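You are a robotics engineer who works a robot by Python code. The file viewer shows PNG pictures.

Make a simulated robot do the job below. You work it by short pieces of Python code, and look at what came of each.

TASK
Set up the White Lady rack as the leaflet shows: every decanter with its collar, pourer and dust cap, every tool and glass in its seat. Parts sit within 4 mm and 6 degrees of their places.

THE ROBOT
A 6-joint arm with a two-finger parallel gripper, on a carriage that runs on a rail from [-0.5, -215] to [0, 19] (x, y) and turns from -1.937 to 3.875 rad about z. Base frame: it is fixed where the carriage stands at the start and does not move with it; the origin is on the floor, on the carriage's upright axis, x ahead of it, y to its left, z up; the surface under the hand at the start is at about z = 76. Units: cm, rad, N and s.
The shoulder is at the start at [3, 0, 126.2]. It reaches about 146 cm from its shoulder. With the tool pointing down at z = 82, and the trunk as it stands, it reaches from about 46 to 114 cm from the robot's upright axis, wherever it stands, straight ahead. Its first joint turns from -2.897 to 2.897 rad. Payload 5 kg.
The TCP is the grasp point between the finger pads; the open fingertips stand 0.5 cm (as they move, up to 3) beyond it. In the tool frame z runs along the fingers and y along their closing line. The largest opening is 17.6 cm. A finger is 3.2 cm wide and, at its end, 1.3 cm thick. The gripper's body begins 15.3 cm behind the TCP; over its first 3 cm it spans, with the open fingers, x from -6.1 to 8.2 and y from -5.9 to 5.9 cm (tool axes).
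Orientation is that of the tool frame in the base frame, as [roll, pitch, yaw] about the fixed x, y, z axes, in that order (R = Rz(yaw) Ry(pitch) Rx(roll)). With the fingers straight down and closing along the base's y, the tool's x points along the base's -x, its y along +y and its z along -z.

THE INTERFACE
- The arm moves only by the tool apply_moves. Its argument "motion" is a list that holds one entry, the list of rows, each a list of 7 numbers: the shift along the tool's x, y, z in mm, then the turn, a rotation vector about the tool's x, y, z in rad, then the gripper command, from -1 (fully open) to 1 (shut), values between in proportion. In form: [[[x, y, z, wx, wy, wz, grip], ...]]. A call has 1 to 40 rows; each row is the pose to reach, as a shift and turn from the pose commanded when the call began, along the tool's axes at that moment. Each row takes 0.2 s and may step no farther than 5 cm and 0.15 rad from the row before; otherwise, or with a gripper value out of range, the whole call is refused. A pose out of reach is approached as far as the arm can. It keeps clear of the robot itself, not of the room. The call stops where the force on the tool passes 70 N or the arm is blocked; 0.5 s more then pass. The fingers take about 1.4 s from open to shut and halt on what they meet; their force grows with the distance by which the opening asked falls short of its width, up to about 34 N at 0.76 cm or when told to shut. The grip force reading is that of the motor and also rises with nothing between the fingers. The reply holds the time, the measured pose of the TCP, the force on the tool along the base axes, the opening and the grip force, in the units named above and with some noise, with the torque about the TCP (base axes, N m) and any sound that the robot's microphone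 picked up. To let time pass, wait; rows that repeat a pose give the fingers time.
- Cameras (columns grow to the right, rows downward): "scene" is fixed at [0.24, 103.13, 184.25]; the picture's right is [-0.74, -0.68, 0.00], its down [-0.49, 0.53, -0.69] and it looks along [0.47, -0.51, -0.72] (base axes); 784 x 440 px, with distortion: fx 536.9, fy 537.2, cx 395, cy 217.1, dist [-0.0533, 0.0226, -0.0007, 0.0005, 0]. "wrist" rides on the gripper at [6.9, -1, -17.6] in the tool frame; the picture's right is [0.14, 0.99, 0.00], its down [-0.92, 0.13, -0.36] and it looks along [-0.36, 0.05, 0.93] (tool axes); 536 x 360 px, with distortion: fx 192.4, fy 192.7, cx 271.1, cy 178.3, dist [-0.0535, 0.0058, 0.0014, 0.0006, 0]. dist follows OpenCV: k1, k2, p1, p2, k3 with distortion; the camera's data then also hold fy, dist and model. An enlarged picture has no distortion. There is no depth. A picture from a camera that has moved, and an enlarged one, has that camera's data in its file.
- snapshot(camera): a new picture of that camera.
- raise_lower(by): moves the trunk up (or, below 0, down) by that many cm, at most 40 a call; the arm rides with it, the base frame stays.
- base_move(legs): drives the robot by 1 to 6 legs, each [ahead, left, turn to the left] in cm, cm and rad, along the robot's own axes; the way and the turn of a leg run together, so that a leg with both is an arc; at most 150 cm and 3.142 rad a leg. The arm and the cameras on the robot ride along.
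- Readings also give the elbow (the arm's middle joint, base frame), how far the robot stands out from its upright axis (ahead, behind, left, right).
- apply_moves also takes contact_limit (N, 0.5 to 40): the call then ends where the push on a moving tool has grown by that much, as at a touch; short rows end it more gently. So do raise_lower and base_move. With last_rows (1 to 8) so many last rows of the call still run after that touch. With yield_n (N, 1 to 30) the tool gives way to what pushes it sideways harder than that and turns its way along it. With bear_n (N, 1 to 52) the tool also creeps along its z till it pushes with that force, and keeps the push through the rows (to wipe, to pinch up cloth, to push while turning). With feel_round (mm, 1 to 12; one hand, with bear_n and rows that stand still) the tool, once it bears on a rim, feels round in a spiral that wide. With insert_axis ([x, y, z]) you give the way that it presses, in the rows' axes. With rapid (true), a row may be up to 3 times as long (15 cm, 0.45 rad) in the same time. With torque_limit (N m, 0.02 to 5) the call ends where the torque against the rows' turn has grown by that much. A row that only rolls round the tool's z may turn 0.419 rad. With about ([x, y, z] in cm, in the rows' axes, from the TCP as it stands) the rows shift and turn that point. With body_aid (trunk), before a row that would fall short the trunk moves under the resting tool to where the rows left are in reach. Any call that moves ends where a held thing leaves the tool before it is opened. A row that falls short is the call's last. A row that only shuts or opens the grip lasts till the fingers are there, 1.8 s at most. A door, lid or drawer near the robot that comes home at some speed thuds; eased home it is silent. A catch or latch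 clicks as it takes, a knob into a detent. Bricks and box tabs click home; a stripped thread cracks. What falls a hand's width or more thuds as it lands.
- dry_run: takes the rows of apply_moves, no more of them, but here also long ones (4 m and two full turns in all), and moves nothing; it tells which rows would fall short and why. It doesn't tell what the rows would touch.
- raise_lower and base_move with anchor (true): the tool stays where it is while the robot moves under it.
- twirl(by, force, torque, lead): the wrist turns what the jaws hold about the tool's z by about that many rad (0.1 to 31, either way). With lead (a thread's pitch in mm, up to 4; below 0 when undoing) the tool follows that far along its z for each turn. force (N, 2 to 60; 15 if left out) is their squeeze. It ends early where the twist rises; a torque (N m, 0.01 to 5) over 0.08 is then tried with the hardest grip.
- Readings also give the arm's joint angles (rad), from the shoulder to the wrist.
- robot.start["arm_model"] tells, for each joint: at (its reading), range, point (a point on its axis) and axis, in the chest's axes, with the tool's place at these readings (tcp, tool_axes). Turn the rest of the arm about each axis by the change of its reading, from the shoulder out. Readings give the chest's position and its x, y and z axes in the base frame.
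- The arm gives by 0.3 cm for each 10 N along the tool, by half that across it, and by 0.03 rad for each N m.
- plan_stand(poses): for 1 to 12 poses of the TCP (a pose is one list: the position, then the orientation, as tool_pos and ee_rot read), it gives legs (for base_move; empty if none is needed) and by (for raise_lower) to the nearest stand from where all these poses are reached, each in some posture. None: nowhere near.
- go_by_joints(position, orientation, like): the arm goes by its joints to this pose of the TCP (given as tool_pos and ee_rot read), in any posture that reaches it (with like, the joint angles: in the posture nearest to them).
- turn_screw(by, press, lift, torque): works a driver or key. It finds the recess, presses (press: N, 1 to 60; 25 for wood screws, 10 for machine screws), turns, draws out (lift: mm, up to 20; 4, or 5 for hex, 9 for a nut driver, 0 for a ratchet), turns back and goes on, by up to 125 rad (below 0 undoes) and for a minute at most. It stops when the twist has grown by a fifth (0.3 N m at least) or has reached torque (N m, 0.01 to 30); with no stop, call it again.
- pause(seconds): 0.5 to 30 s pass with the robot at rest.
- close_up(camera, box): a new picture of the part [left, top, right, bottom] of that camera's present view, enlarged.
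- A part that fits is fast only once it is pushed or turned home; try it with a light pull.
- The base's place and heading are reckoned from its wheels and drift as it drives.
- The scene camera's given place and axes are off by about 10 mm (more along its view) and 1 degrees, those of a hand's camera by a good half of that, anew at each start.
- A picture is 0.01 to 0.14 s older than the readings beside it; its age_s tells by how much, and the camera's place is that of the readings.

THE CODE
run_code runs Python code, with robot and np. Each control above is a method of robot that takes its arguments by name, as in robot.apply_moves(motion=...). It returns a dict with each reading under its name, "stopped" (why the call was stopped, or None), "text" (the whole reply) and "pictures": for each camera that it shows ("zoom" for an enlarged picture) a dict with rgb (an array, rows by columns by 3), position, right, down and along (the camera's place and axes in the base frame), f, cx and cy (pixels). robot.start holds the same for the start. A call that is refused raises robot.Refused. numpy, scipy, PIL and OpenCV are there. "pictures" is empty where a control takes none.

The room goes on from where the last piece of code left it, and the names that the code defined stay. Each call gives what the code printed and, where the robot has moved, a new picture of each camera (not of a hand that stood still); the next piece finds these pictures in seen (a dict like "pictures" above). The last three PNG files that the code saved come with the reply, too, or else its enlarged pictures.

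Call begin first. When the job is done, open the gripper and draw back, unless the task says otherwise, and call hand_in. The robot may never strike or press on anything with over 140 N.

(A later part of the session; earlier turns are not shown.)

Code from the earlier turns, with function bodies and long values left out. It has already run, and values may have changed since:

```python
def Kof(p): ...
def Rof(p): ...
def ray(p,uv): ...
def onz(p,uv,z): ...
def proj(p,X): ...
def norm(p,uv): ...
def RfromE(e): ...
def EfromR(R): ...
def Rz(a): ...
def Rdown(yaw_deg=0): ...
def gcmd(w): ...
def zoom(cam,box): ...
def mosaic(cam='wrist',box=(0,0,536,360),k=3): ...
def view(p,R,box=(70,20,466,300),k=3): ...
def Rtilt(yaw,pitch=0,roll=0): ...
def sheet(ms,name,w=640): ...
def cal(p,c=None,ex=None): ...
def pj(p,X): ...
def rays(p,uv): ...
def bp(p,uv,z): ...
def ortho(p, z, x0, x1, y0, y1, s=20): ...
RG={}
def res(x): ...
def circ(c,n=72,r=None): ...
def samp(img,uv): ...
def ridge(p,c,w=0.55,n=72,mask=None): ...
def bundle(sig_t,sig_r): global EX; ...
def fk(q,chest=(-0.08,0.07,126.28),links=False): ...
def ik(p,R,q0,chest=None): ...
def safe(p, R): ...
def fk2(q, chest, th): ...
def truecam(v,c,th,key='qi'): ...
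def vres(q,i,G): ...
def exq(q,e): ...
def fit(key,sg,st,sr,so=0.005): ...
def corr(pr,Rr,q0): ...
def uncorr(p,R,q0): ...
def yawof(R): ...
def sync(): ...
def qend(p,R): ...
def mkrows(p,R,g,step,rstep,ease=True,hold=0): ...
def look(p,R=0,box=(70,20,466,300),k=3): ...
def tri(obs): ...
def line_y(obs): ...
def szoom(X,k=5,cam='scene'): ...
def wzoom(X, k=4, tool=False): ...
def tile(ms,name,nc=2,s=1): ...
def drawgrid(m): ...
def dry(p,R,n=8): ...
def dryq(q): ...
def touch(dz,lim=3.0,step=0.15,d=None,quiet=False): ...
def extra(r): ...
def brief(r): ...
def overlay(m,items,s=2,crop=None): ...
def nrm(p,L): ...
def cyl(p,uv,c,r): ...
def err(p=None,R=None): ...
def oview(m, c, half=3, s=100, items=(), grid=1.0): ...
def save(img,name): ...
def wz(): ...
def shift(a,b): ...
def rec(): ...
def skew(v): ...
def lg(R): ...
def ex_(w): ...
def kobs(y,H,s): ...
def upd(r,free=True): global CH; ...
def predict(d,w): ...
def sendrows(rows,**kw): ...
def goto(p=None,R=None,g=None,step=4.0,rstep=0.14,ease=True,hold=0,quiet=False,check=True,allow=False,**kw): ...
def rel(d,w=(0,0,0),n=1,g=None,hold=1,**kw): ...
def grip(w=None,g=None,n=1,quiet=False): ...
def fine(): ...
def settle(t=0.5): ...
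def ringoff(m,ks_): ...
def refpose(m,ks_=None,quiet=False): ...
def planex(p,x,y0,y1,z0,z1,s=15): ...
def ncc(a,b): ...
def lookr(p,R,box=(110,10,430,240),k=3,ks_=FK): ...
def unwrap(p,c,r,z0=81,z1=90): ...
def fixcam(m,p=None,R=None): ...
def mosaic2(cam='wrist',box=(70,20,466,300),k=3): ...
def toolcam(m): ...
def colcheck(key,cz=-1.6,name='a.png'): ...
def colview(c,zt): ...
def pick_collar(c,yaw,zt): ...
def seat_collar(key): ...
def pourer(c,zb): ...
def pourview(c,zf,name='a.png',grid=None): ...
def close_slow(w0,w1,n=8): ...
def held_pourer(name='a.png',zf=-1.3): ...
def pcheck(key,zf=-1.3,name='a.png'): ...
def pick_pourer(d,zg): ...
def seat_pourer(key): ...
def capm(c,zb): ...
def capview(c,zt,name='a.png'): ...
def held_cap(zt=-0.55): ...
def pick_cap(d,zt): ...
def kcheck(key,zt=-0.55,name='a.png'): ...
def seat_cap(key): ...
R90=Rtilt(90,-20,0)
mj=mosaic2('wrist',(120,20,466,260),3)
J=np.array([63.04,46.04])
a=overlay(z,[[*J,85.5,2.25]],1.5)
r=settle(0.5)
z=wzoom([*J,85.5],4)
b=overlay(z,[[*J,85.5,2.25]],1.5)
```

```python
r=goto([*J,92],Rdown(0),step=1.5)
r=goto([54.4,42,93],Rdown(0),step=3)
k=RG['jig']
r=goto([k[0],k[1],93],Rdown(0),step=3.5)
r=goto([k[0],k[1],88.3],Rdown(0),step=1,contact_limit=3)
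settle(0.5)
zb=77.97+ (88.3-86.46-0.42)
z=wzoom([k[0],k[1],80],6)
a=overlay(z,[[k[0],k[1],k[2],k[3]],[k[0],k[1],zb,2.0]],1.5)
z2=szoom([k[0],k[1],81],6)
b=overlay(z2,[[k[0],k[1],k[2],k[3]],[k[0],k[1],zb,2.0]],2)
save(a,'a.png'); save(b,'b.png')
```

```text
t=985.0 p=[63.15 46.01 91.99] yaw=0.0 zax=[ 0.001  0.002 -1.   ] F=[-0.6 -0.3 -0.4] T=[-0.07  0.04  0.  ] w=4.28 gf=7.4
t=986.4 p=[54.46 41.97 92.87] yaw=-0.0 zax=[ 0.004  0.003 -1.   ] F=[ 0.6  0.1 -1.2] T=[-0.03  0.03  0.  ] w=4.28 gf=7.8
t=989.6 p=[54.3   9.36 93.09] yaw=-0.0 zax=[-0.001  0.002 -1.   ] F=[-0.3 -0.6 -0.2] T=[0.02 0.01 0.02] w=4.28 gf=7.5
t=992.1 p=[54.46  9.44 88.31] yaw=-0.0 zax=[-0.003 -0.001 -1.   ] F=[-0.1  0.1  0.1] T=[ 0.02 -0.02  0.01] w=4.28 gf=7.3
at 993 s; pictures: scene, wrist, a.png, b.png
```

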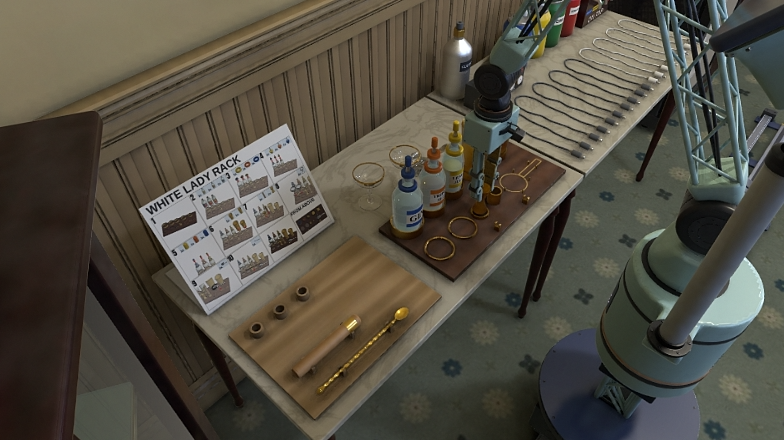

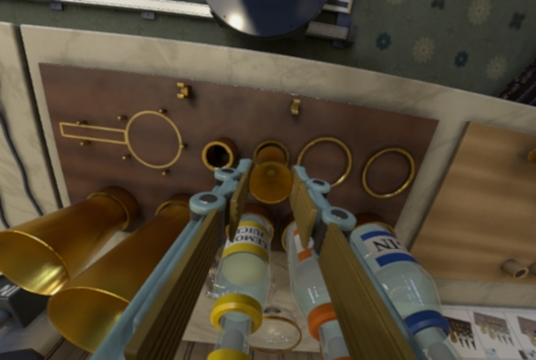

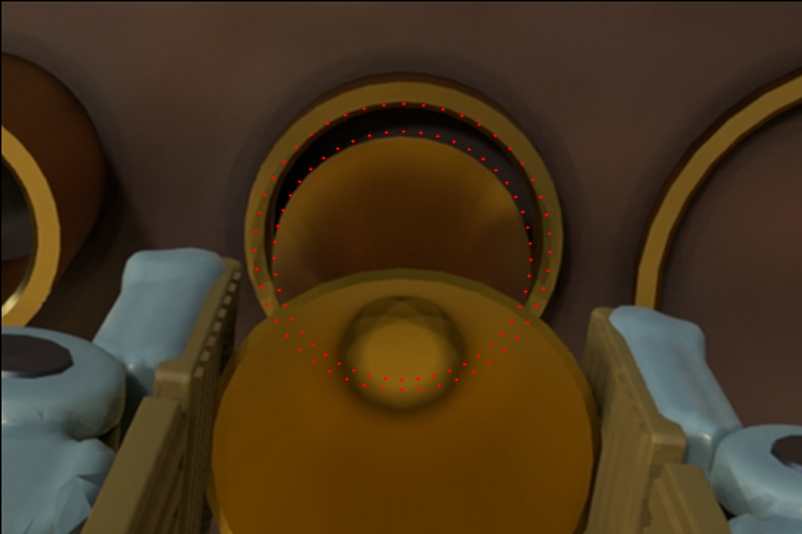

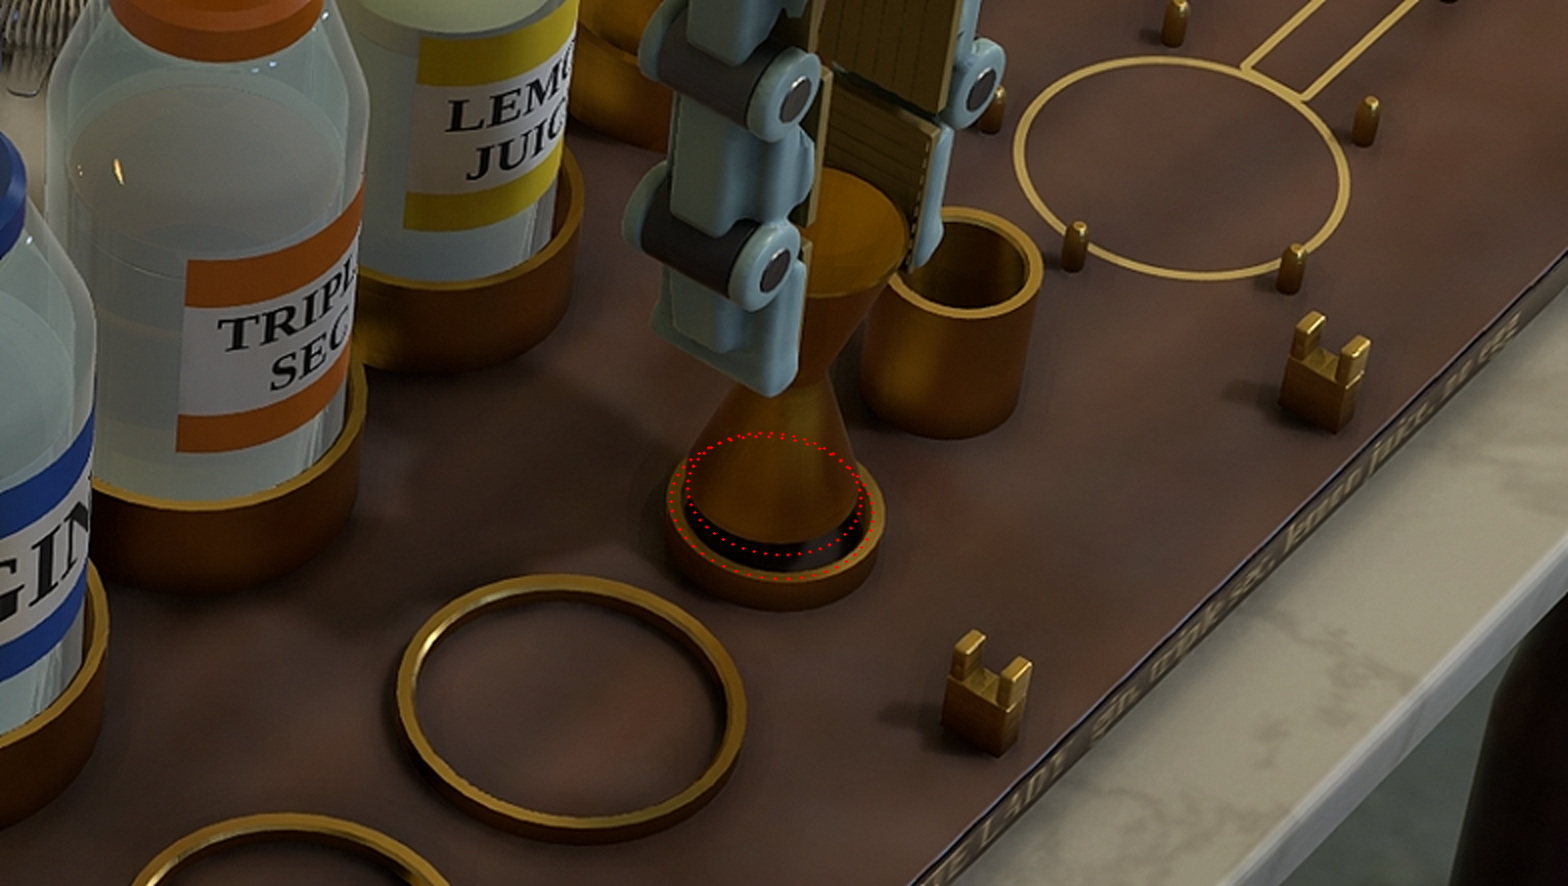

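```python
r=rel([-0.18,0.04,-0.4],hold=2)
settle(0.5)
zb=79.15
z=wzoom([k[0],k[1],80],6)
a=overlay(z,[[k[0],k[1],k[2],k[3]],[k[0],k[1],zb,2.0]],1.5)
z2=szoom([k[0],k[1],81],6)
b=overlay(z2,[[k[0],k[1],k[2],k[3]],[k[0],k[1],zb,2.0]],2)
tile([a,b[150:150+a.shape[0],400:400+a.shape[1]]],'a.png',2,1)
```

```text
at 994 s; pictures: scene, wrist, a.png
```

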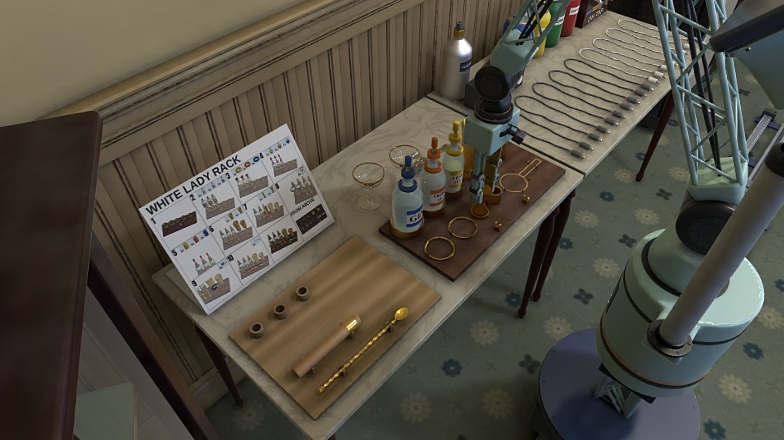

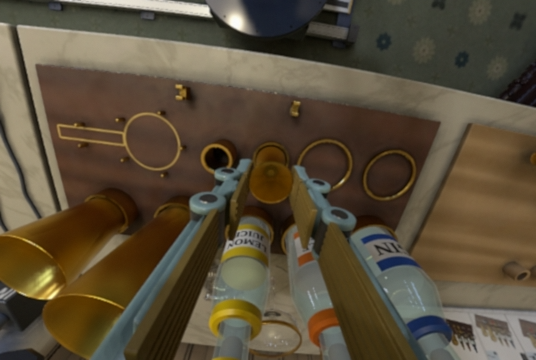

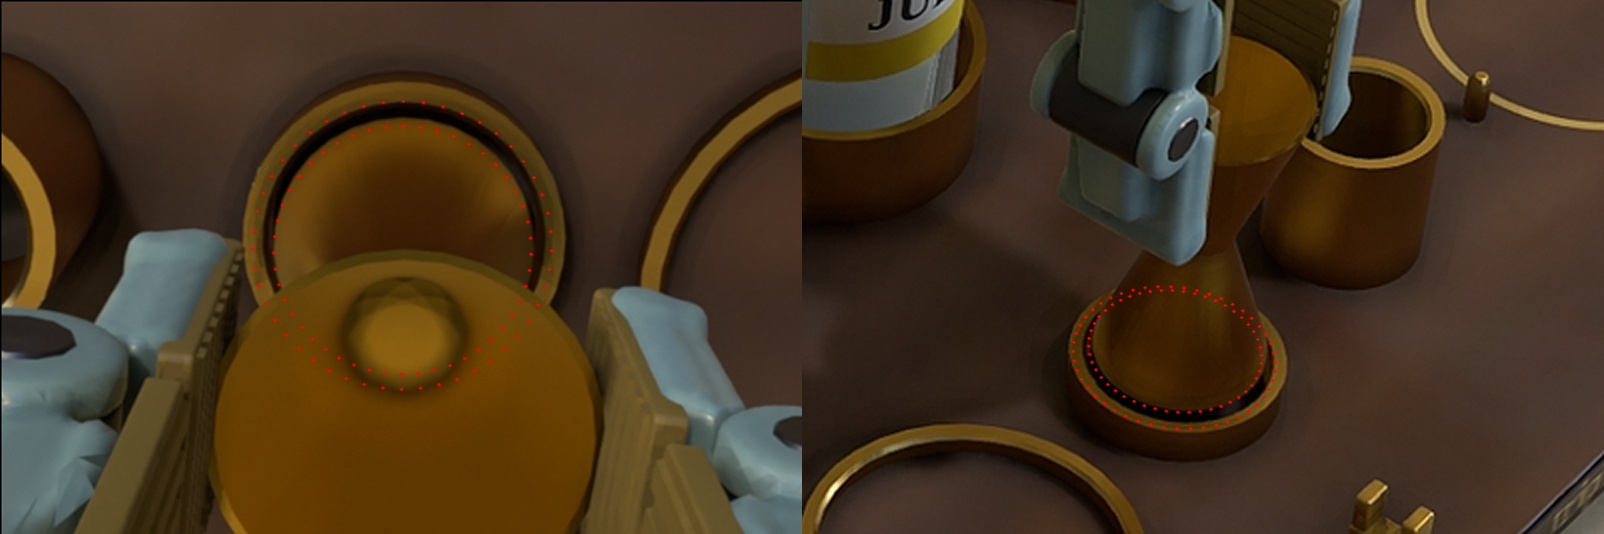

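```python
r=touch(1.6,lim=2.0,step=0.08)
r=settle(0.5); print(brief(r))
z=wzoom([k[0],k[1],80],6)
a=overlay(z,[[k[0],k[1],k[2],k[3]]],1.5)
z2=szoom([k[0],k[1],81],6)
b=overlay(z2,[[k[0],k[1],k[2],k[3]]],2)
tile([a,b[150:150+a.shape[0],400:400+a.shape[1]]],'a.png',2,1)
```

```text
t=997.8 p=[54.21  9.44 86.7 ] yaw=-0.1 zax=[-0.003 -0.001 -1.   ] F=[-0.2 -0.5  0.8] T=[0.02 0.   0.02] w=4.28 gf=7.6 STOP:stopped in row 17: the force on the tool changed by as much as was asked; t
t=998.3 p=[54.21  9.44 86.7 ] yaw=-0.1 zax=[-0.003 -0.001 -1.   ] F=[-0.03 -0.03  0.08] T=[ 0.   -0.04  0.  ] w=4.28 gf=7.4
at 998 s; pictures: scene, wrist, a.png
```

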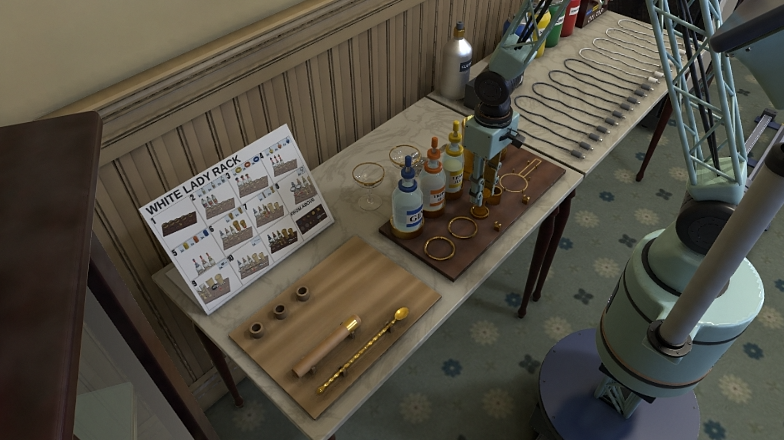

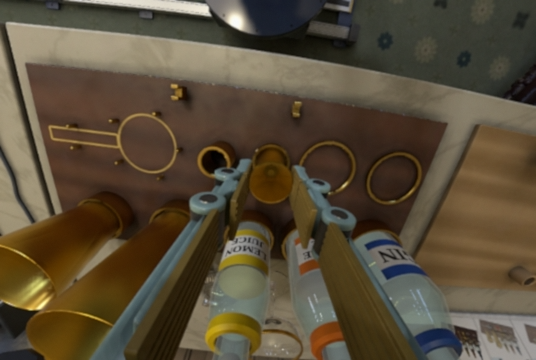

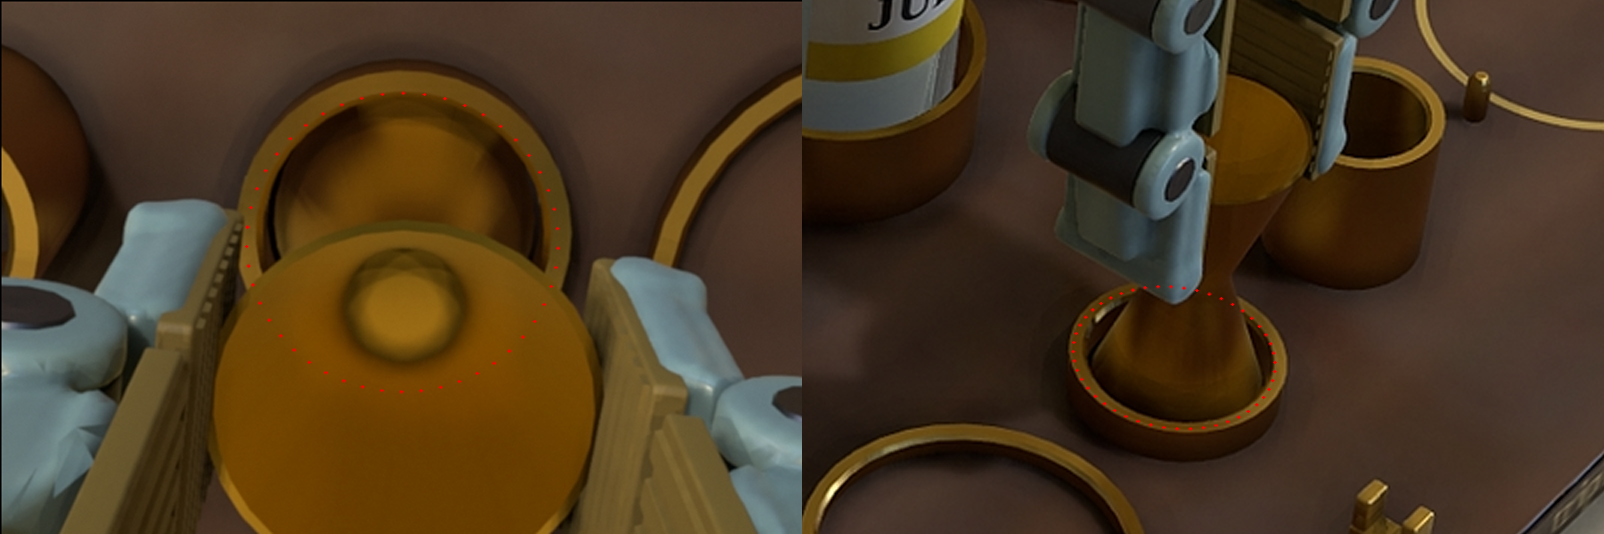

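```python
r=close_slow(4.0,5.0,4)
r=grip(5.8)
r=goto([54.2,9.44,93],Rdown(0),step=1.2,contact_limit=4)
r=goto([52,10,93],Rdown(0),g=gcmd(12),step=2)
settle(0.5)
VF=[]
VF.append(mosaic2('wrist',(110,40,400,240),4))
r=goto([53,-6,91],Rdown(0),step=3)
settle(0.5)
VF.append(mosaic2('wrist',(110,40,400,240),4))
VFr=[refpose(VF[0],['str','mud','jig','cA','cB']),refpose(VF[1],['str','mud','jig','cA'])]
save(ortho(VFr[0],77.97,42,62,-14,22,50),'a.png')
save(ortho(VFr[1],77.97,42,62,-26,10,50),'b.png')
```

```text
t=999.6 p=[54.21  9.44 86.7 ] yaw=-0.1 zax=[-0.003 -0.001 -1.   ] F=[ 0.08 -0.13 -0.7 ] T=[-0.01  0.    0.03] w=4.98 gf=0.2
t=1000.2 p=[54.21  9.44 86.7 ] yaw=-0.1 zax=[-0.003 -0.001 -1.   ] F=[-0.22  0.11  0.  ] T=[-0.01  0.   -0.01] w=5.81 gf=0.0
t=1003.4 p=[54.19  9.41 93.01] yaw=-0.0 zax=[-0.003 -0.001 -1.   ] F=[-0.6  0.1 -0.6] T=[ 0.   -0.02 -0.03] w=5.81 gf=0.2
t=1004.3 p=[51.99  9.98 93.03] yaw=0.1 zax=[ 0.004  0.001 -1.   ] F=[-0.1 -0.6  0.4] T=[-0.01  0.03  0.  ] w=12.01 gf=0.0
t=1007.1 p=[53.   -5.92 91.02] yaw=0.0 zax=[-0.002  0.001 -1.   ] F=[ 0.6 -0.8  0. ] T=[0.01 0.03 0.  ] w=12.01 gf=0.2
refpose {'str': 61, 'mud': 54, 'jig': 46, 'cA': 70, 'cB': 51} [0.084 0.048 0.062] [-0.332 -2.977  0.221] med 0.011469929747815133
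refpose {'str': 71, 'mud': 48, 'jig': 53} [-0.012  0.138 -0.097] [-0.77  -2.584 -0.382] med 0.005301623827638546
at 1008 s; pictures: scene, wrist, a.png, b.png
```

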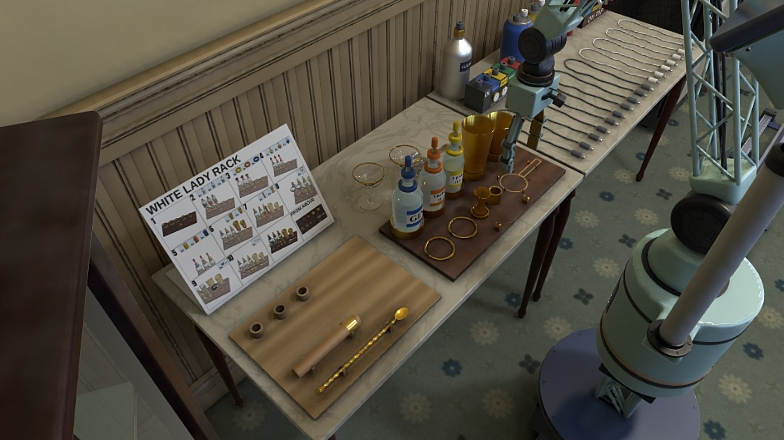

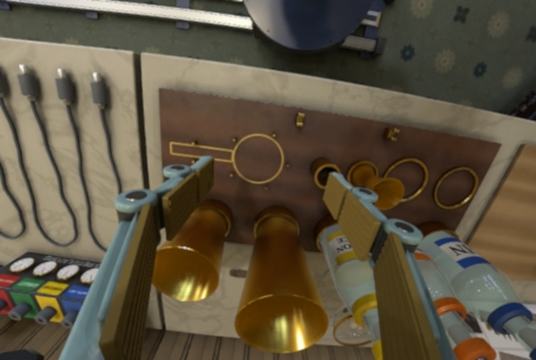

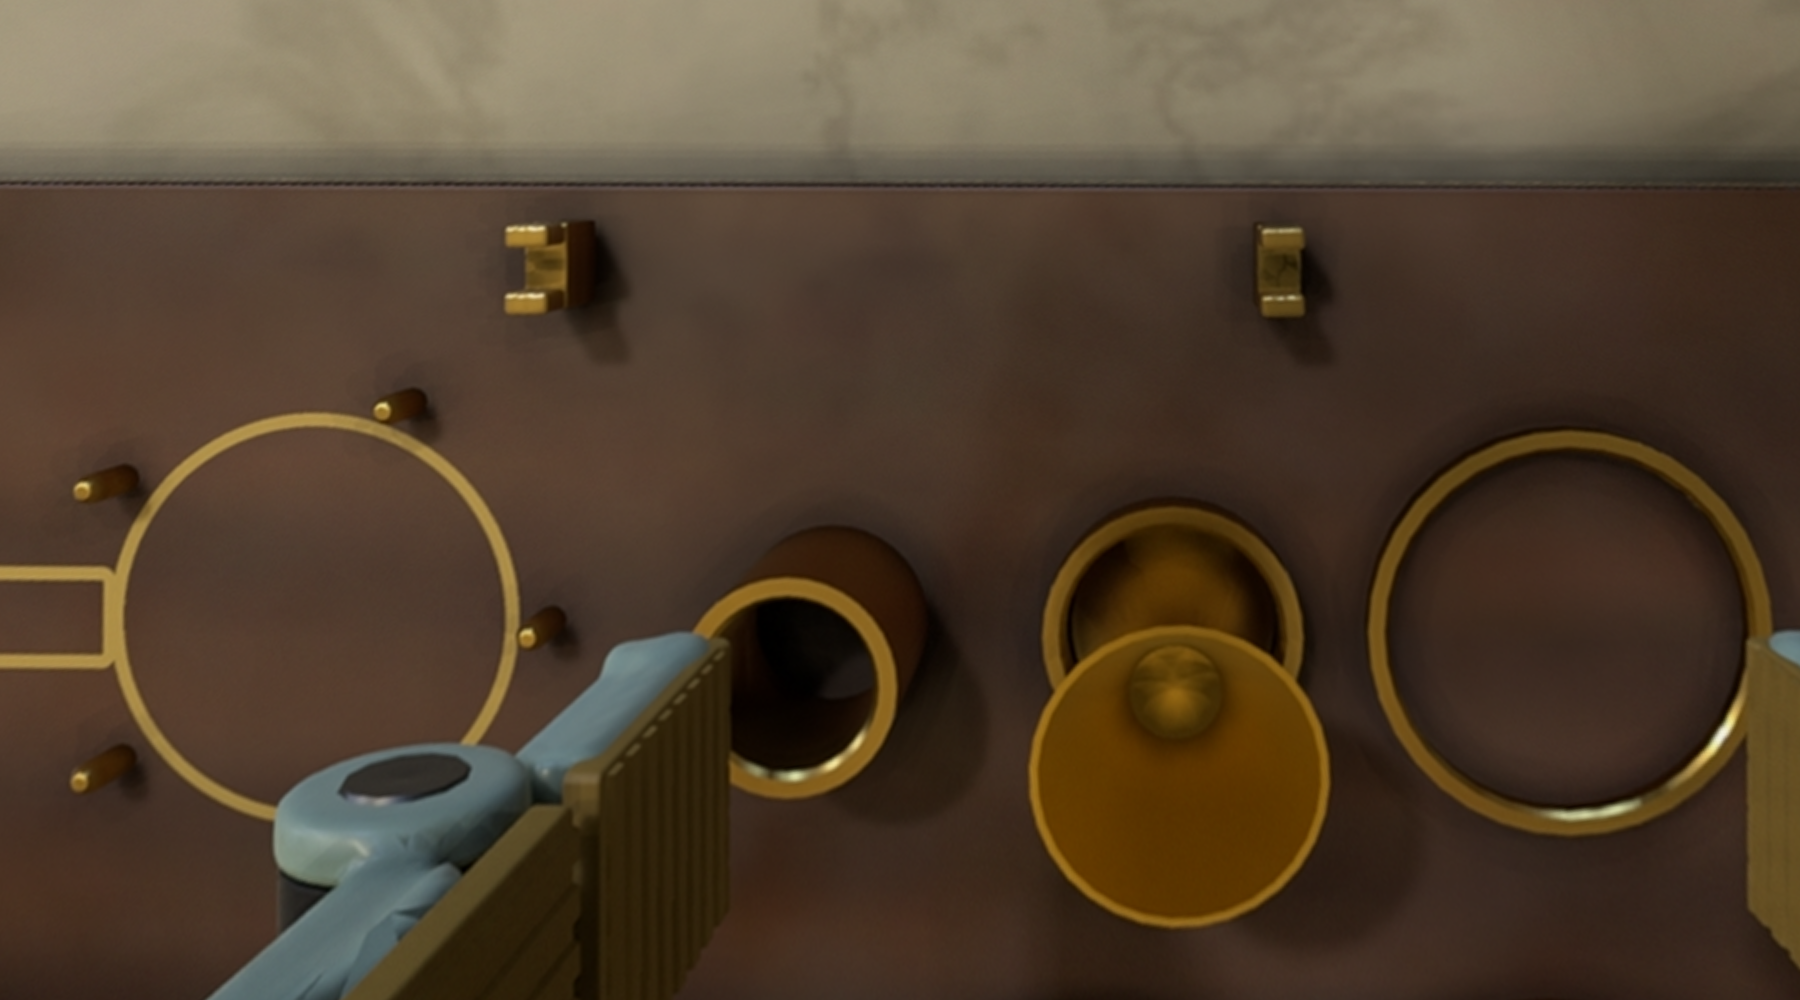

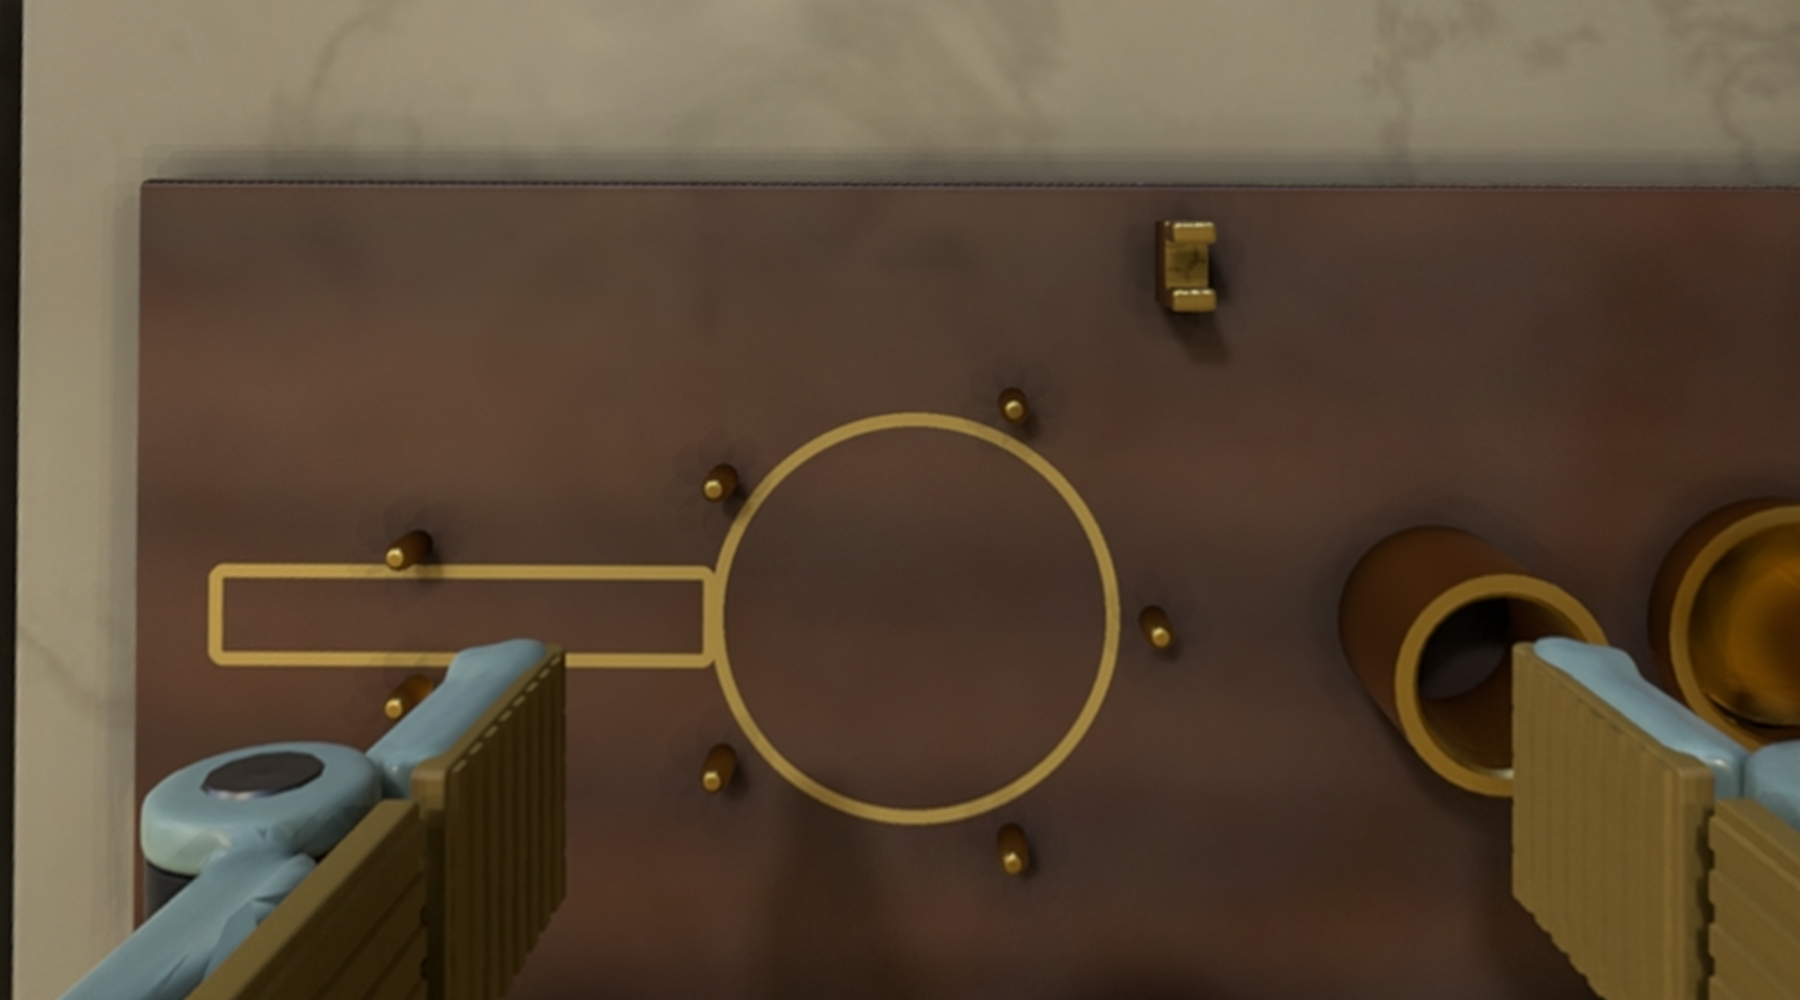

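```python
r=goto([52,-4,99],Rdown(0),g=gcmd(8),step=3)
r=goto([51,30,99],Rdown(0),step=4)
r=goto([53,55,92],Rdown(0),g=gcmd(12),step=4)
settle(0.5)
VM=[mosaic2('wrist',(110,40,466,240),3)]
r=goto([58,68,92],Rdown(0),step=4)
settle(0.5)
VM.append(mosaic2('wrist',(70,20,400,220),3))
save(ortho(VM[0],80.0,43,61,44,80,55),'a.png')
save(ortho(VM[1],80.0,43,61,44,80,55),'b.png')
```

```text
t=1009.0 p=[51.93 -3.96 99.06] yaw=0.0 zax=[-0.    -0.001 -1.   ] F=[ 0.8  0.2 -0.1] T=[-0.02  0.03  0.04] w=8.03 gf=0.0
Traceback (most recent call last):
  File "code116", line 2, in <module>
    r=goto([51,30,99],Rdown(0),step=4)
  File "code37", line 56, in goto
    if not t.startswith('every'): raise RuntimeError(t)
                                  ^^^^^^^^^^^^^^^^^^^^^
RuntimeError: would fall short: row 7, 8, 9, 10 (row 7: the arm would meet the robot's body; short by 1.7 cm and 0.0 rad; the last pose is in reach with the trunk moved by 5.0 cm; with body_aid the robot looks for a place from which the rows are in reach)
at 1009 s; pictures: scene, wrist
```

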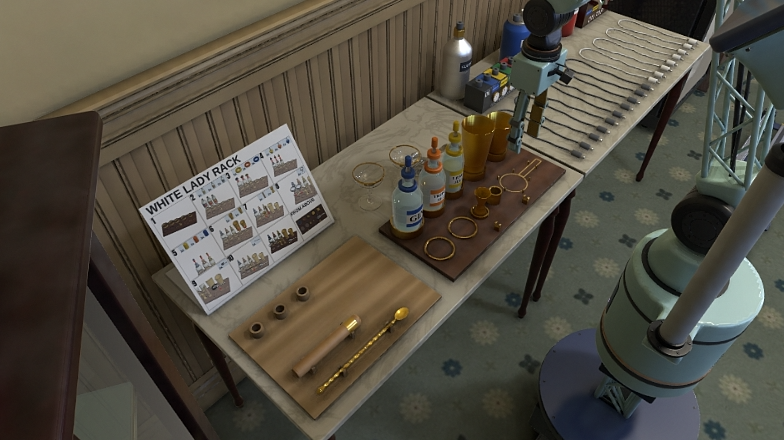

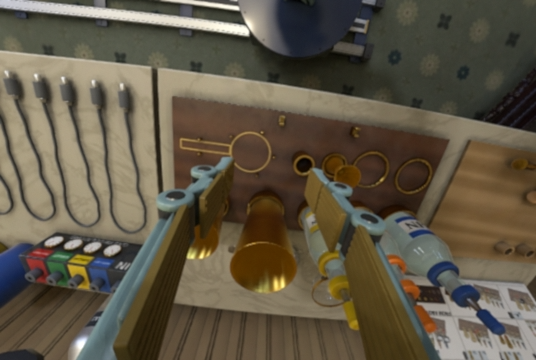

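```python
r=goto([54.4,5,94],Rdown(0),step=3)
r=goto([54.4,42,93],Rdown(0),step=4)
r=goto([54,55,92],Rdown(0),g=gcmd(12),step=4)
settle(0.5)
VM=[mosaic2('wrist',(110,40,466,240),3)]
r=goto([58,68,92],Rdown(0),step=4)
settle(0.5)
VM.append(mosaic2('wrist',(70,20,400,220),3))
save(ortho(VM[0],80.0,43,61,44,80,55),'a.png')
save(ortho(VM[1],80.0,43,61,44,80,55),'b.png')
```

```text
t=1010.6 p=[54.45  5.07 94.  ] yaw=0.0 zax=[-0.003 -0.003 -1.   ] F=[-0.3 -0.2  0. ] T=[-0.06  0.03  0.01] w=8.03 gf=0.0
t=1013.9 p=[54.34 42.01 93.06] yaw=-0.0 zax=[ 0.001  0.001 -1.   ] F=[-1.2  0.2  0.7] T=[-0.03  0.01  0.  ] w=8.03 gf=0.1
t=1015.3 p=[54.03 55.09 92.15] yaw=0.0 zax=[ 0.001 -0.004 -1.   ] F=[ 0.  -0.8  0.2] T=[0.02 0.01 0.02] w=11.99 gf=0.2
t=1017.4 p=[58.01 68.01 91.95] yaw=0.0 zax=[-0.002 -0.003 -1.   ] F=[-0.3 -0.4 -0.5] T=[-0.03 -0.02  0.01] w=11.99 gf=0.1
at 1018 s; pictures: scene, wrist, a.png, b.png
```

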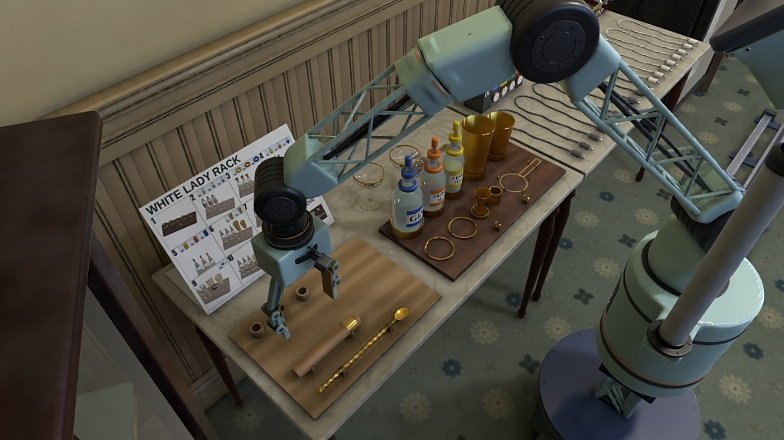

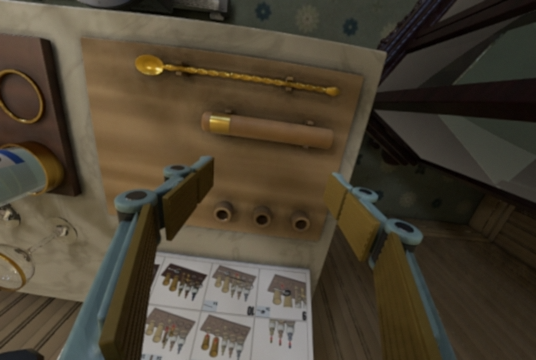

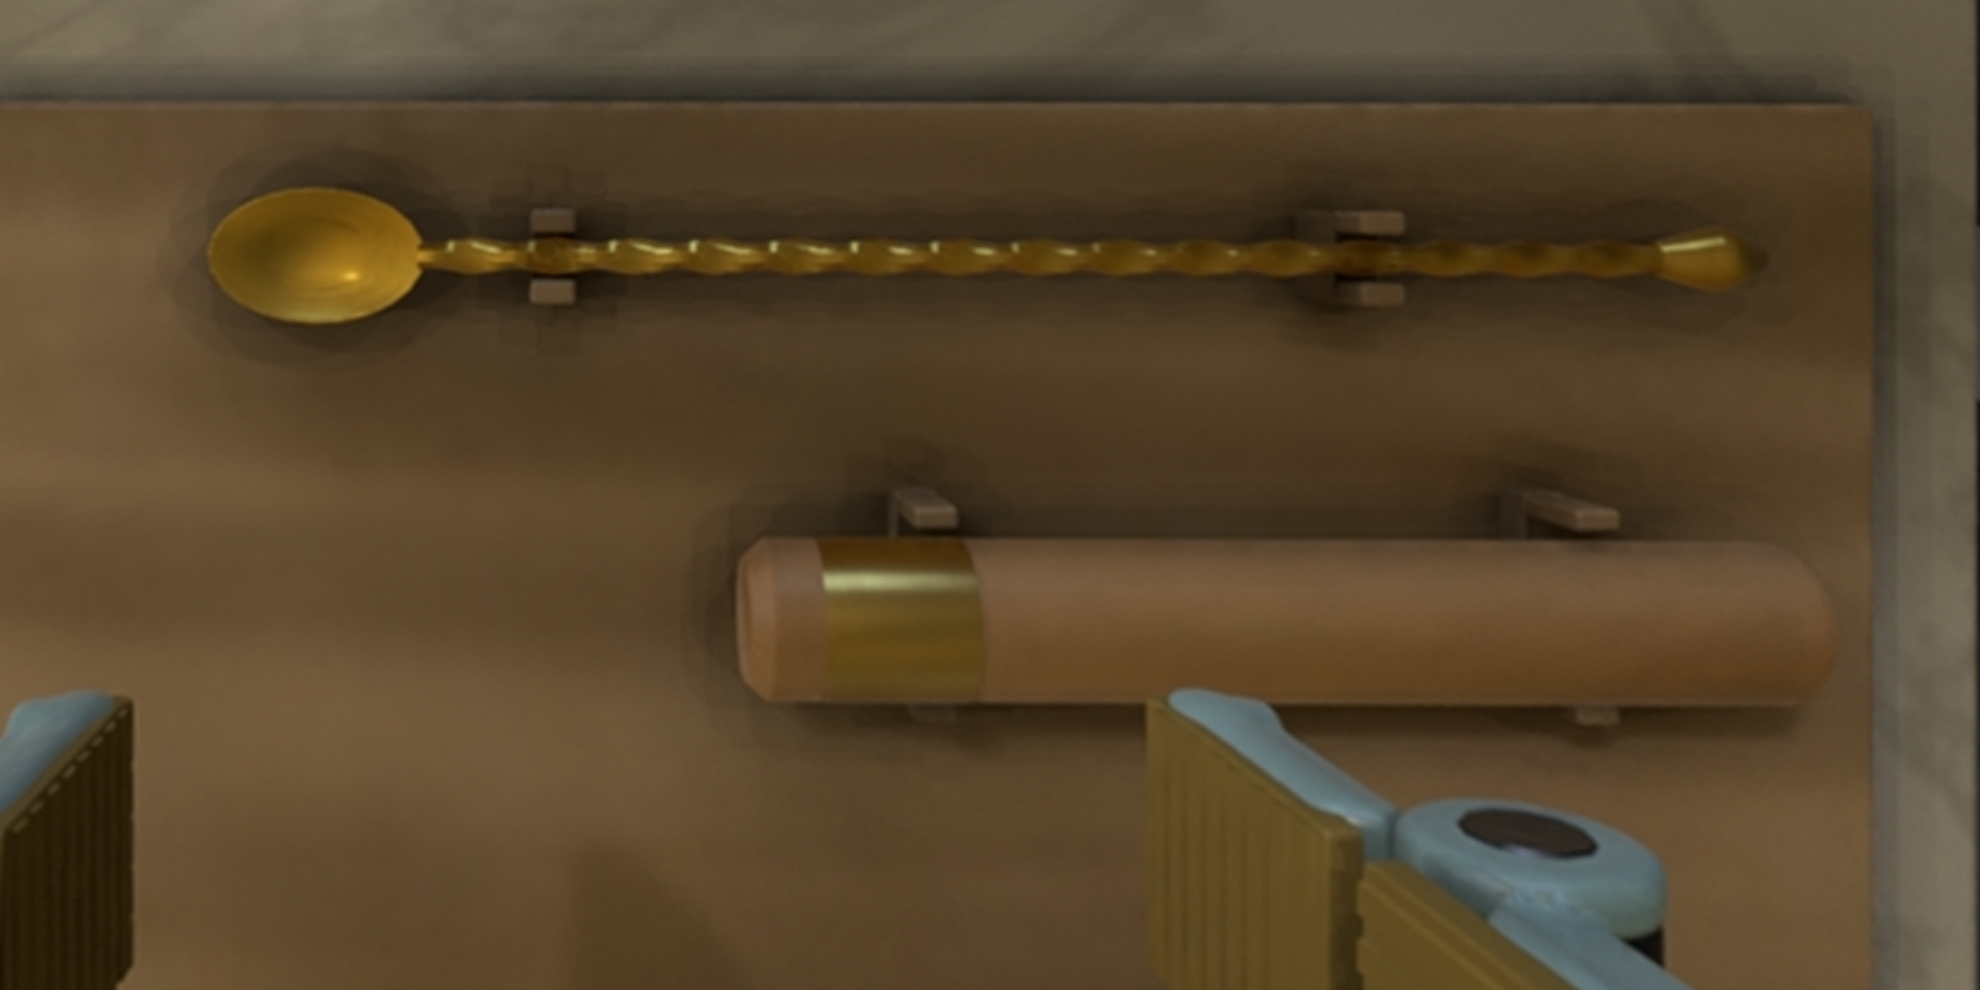

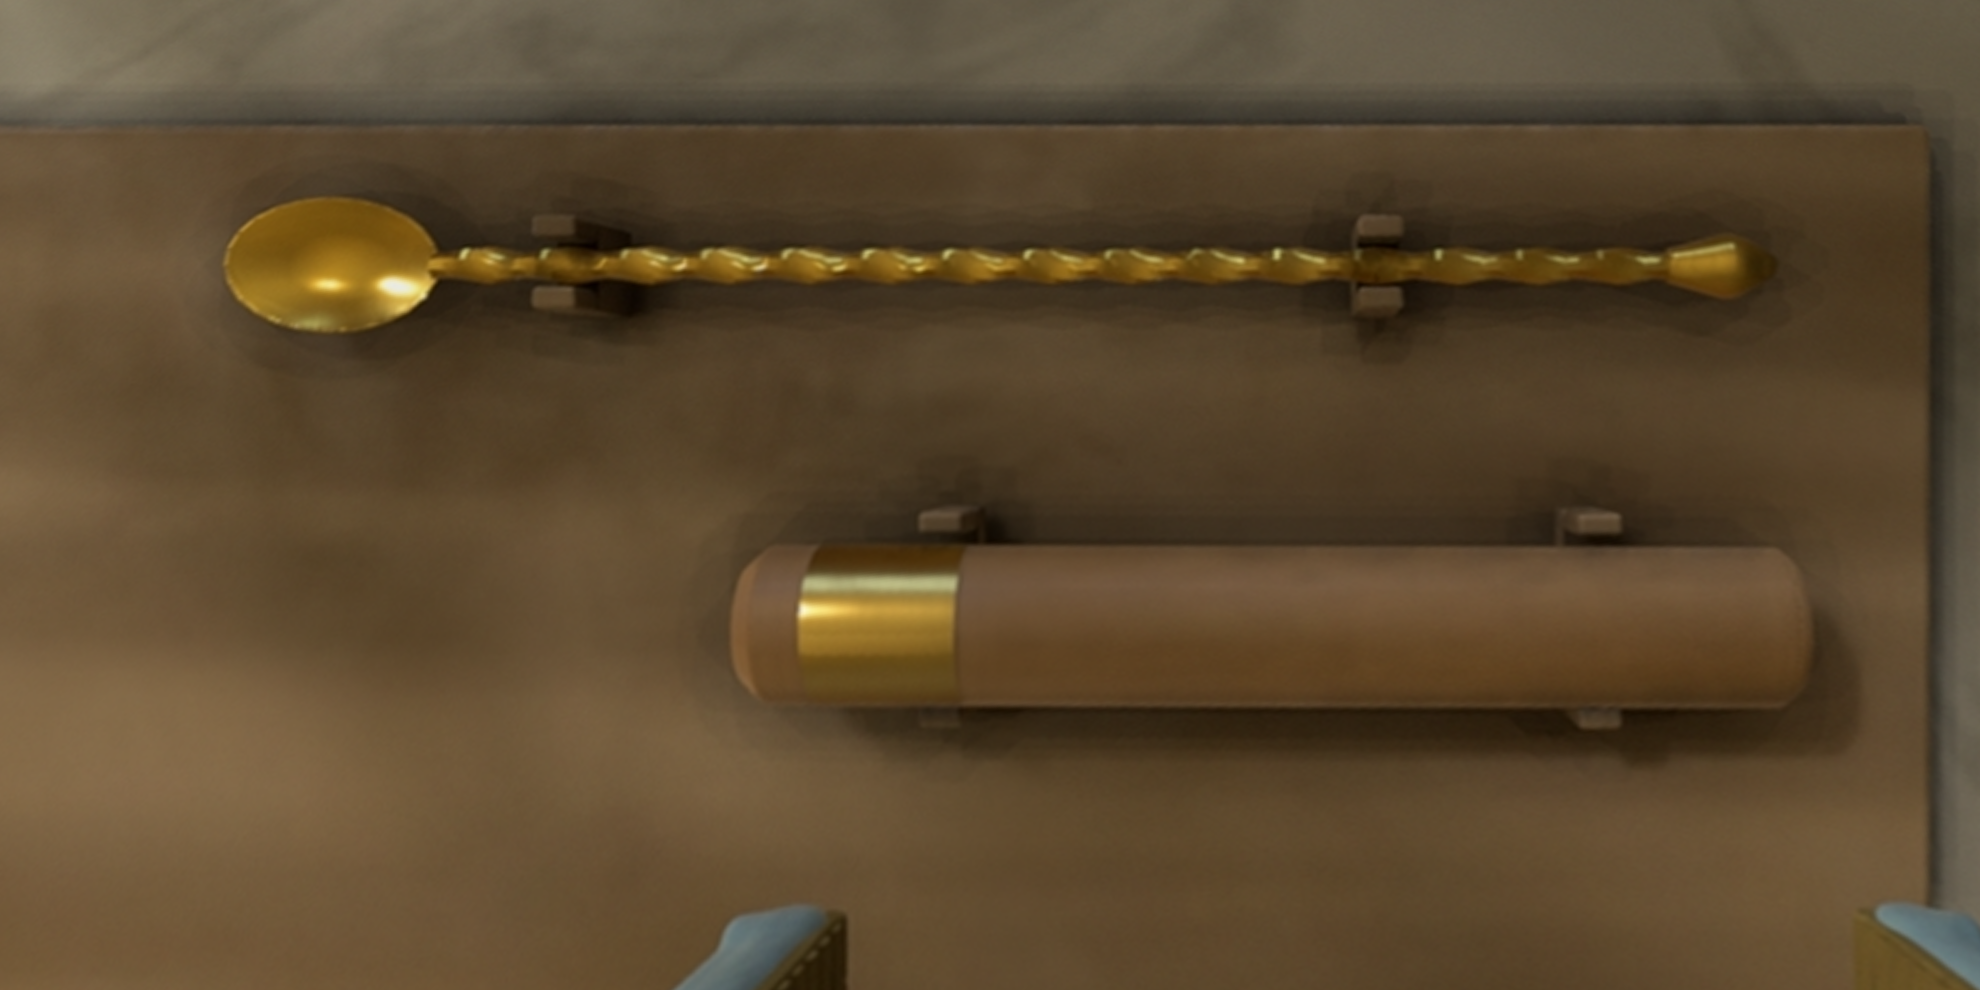

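```python
Rm0=Rtilt(-90,45,0); Rm1=Rtilt(90,-45,0)
print(Rm0.round(3),Rm1.round(3))
Cm=np.array([54.33,65.3,80.1]); Pm0=Cm-Rm0[:,2]*1.5
bot_tool=Rm0.T@(np.array([54.33,76.7,80.1])-Pm0); ax_tool=Rm0.T@np.array([0,1,0.])
print(Pm0,bot_tool,Rm1@ax_tool)
k=RG['mud']
Pm1=np.array([k[0],k[1],77.97])-Rm1@bot_tool
print(Pm1)
def ss(P,R):
    s=safe(np.array(P,float),R); return (bool(s[0]),np.round(s[1][2],2),round(float(s[1][1]),2))
for P,R in [(Pm0,Rm0),(Pm0+[0,-5,5],Rm0),([60,60,100],Rm0),([60,60,100],Rtilt(0,0,0)),([60,60,100],Rm1),([60,55,100],Rm1),([54.35,40,100],Rm1),([54.35,25,100],Rm1),([54.35,10,100],Rm1),(Pm1+[0,0,9],Rm1),(Pm1,Rm1)]:
    print(np.round(P,1),ss(P,R))
print(robot.start['arm_model'])
```

```text
[[-0.     1.    -0.   ]
 [ 0.707  0.     0.707]
 [ 0.707  0.    -0.707]] [[-0.    -1.     0.   ]
 [-0.707  0.     0.707]
 [-0.707  0.    -0.707]]
[54.33  64.239 81.161] [8.061 0.    9.561] [-0.  0. -1.]
[54.348  1.569 90.431]
[54.3 64.2 81.2] (True, array([-0.67,  0.77,  0.  ,  2.1 ,  1.96,  0.64,  0.36]), 0.56)
[54.3 59.2 86.2] (True, array([-0.61,  0.67,  0.  ,  2.16,  1.86,  0.65,  0.42]), 0.59)
[ 60  60 100] (True, array([-0.57,  0.53,  0.  ,  1.99,  1.4 ,  0.65,  0.95]), 0.65)
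[ 60  60 100] (True, array([-0.81,  0.62,  0.  ,  1.54, -0.  ,  0.98,  0.81]), 0.93)
[ 60  60 100] (True, array([-0.57,  0.53,  0.  ,  1.99,  1.4 ,  0.65, -2.19]), 0.33)
[ 60  55 100] (True, array([-0.5 ,  0.5 ,  0.  ,  2.05,  1.39,  0.68, -2.25]), 0.33)
[ 54.4  40.  100. ] (True, array([-0.31,  0.39,  0.  ,  2.29,  1.39,  0.75, -2.47]), 0.3)
[ 54.4  25.  100. ] (True, array([-0.03,  0.37,  0.  ,  2.34,  1.19,  0.86, -2.55]), 0.3)
[ 54.4  10.  100. ] (True, array([ 0.26,  0.38,  0.  ,  2.3 ,  0.97,  0.98, -2.6 ]), 0.31)
[54.3  1.6 99.4] (True, array([ 0.4 ,  0.42,  0.  ,  2.25,  0.85,  1.04, -2.63]), 0.3)
[54.3  1.6 90.4] (True, array([ 0.4 ,  0.56,  0.  ,  2.29,  0.95,  0.93, -2.81]), 0.25)
{'at': [0.56601, 0.57264, 0.0, 2.06909, 0.0, 0.49969, -0.56601], 'range': [[-2.86234, 2.86234], [-1.46608, 2.05949], [0.0, 0.0], [0.03491, 2.56563], [-2.86234, 2.86234], [-2.00713, 2.00713], [-3.00197, 3.00197]], 'point': [[3.0, 0.0, -17.8], [3.0, 0.0, 0.0], [11.91, -5.66, 16.38], [35.9, -20.91, 52.16], [45.32, -26.89, 41.1], [58.26, -35.12, 13.03], [58.26, -35.12, 6.03]], 'axis': [[0.0, 0.0, -1.0], [0.5363, 0.844, 0.0], [0.0, 0.0, 0.0], [0.5363, 0.844, 0.0], [0.4045, -0.257, -0.8777], [0.5363, 0.844, 0.0], [0.0, 0.0, -1.0]], 'slides': [False, False, False, False, False, False, False], 'tcp': [58.26, -35.12, -20.27], 'tool_axes': [[-1.0, -0.0001, 0.0], [-0.0001, 1.0, 0.0], [0.0, 0.0, -1.0]]}
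at 1018 s; pictures: none, as the robot has not moved
```

```python
r=goto([55,62,93],Rdown(-90),g=gcmd(5.0),step=3)
r=goto([54.33,59,89],Rm0,step=2.5,rstep=0.1)
r=goto(Pm0-Rm0[:,2]*5,Rm0,step=1.5,contact_limit=4)
settle(0.5)
m=mosaic2('wrist',(190,60,350,260),4)
def cyl(p0,p1,rad,cam,n=30):
    p0=np.array(p0,float);p1=np.array(p1,float);a=(p1-p0)/np.linalg.norm(p1-p0)
    v=p0-cam; v=v-a*(v@a); d=np.linalg.norm(v); v/=d; u=np.cross(a,v)
    s=rad/d; off=[-v*rad*s+sg*u*rad*np.sqrt(1-s*s) for sg in (1,-1)]
    return [np.array([p0+(p1-p0)*t+o for t in np.linspace(0,1,n)]) for o in off]
save(overlay(m,cyl([54.33,57.4,80.1],[54.33,76.7,80.1],1.44,m['position']),1.6),'a.png')
z=szoom([54.3,62,82],5); save(overlay(z,cyl([54.33,57.4,80.1],[54.33,76.7,80.1],1.44,z['position']),2),'b.png')
```

```text
t=1021.6 p=[55.04 61.96 92.97] yaw=-89.8 zax=[-0.001  0.004 -1.   ] F=[ 0.7 -0.6  0.4] T=[ 0.   -0.03 -0.03] w=5.03 gf=0.0
t=1024.6 p=[54.37 58.98 89.  ] yaw=-90.4 zax=[ 0.001  0.706 -0.708] F=[-0.4  0.4 -0.2] T=[-0.01 -0.02 -0.03] w=5.03 gf=0.1
t=1026.8 p=[54.41 60.67 84.67] yaw=-90.1 zax=[ 0.003  0.709 -0.705] F=[ 0.1 -0.5  0.3] T=[0.03 0.02 0.03] w=5.03 gf=0.0
at 1027 s; pictures: scene, wrist, a.png, b.png
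```

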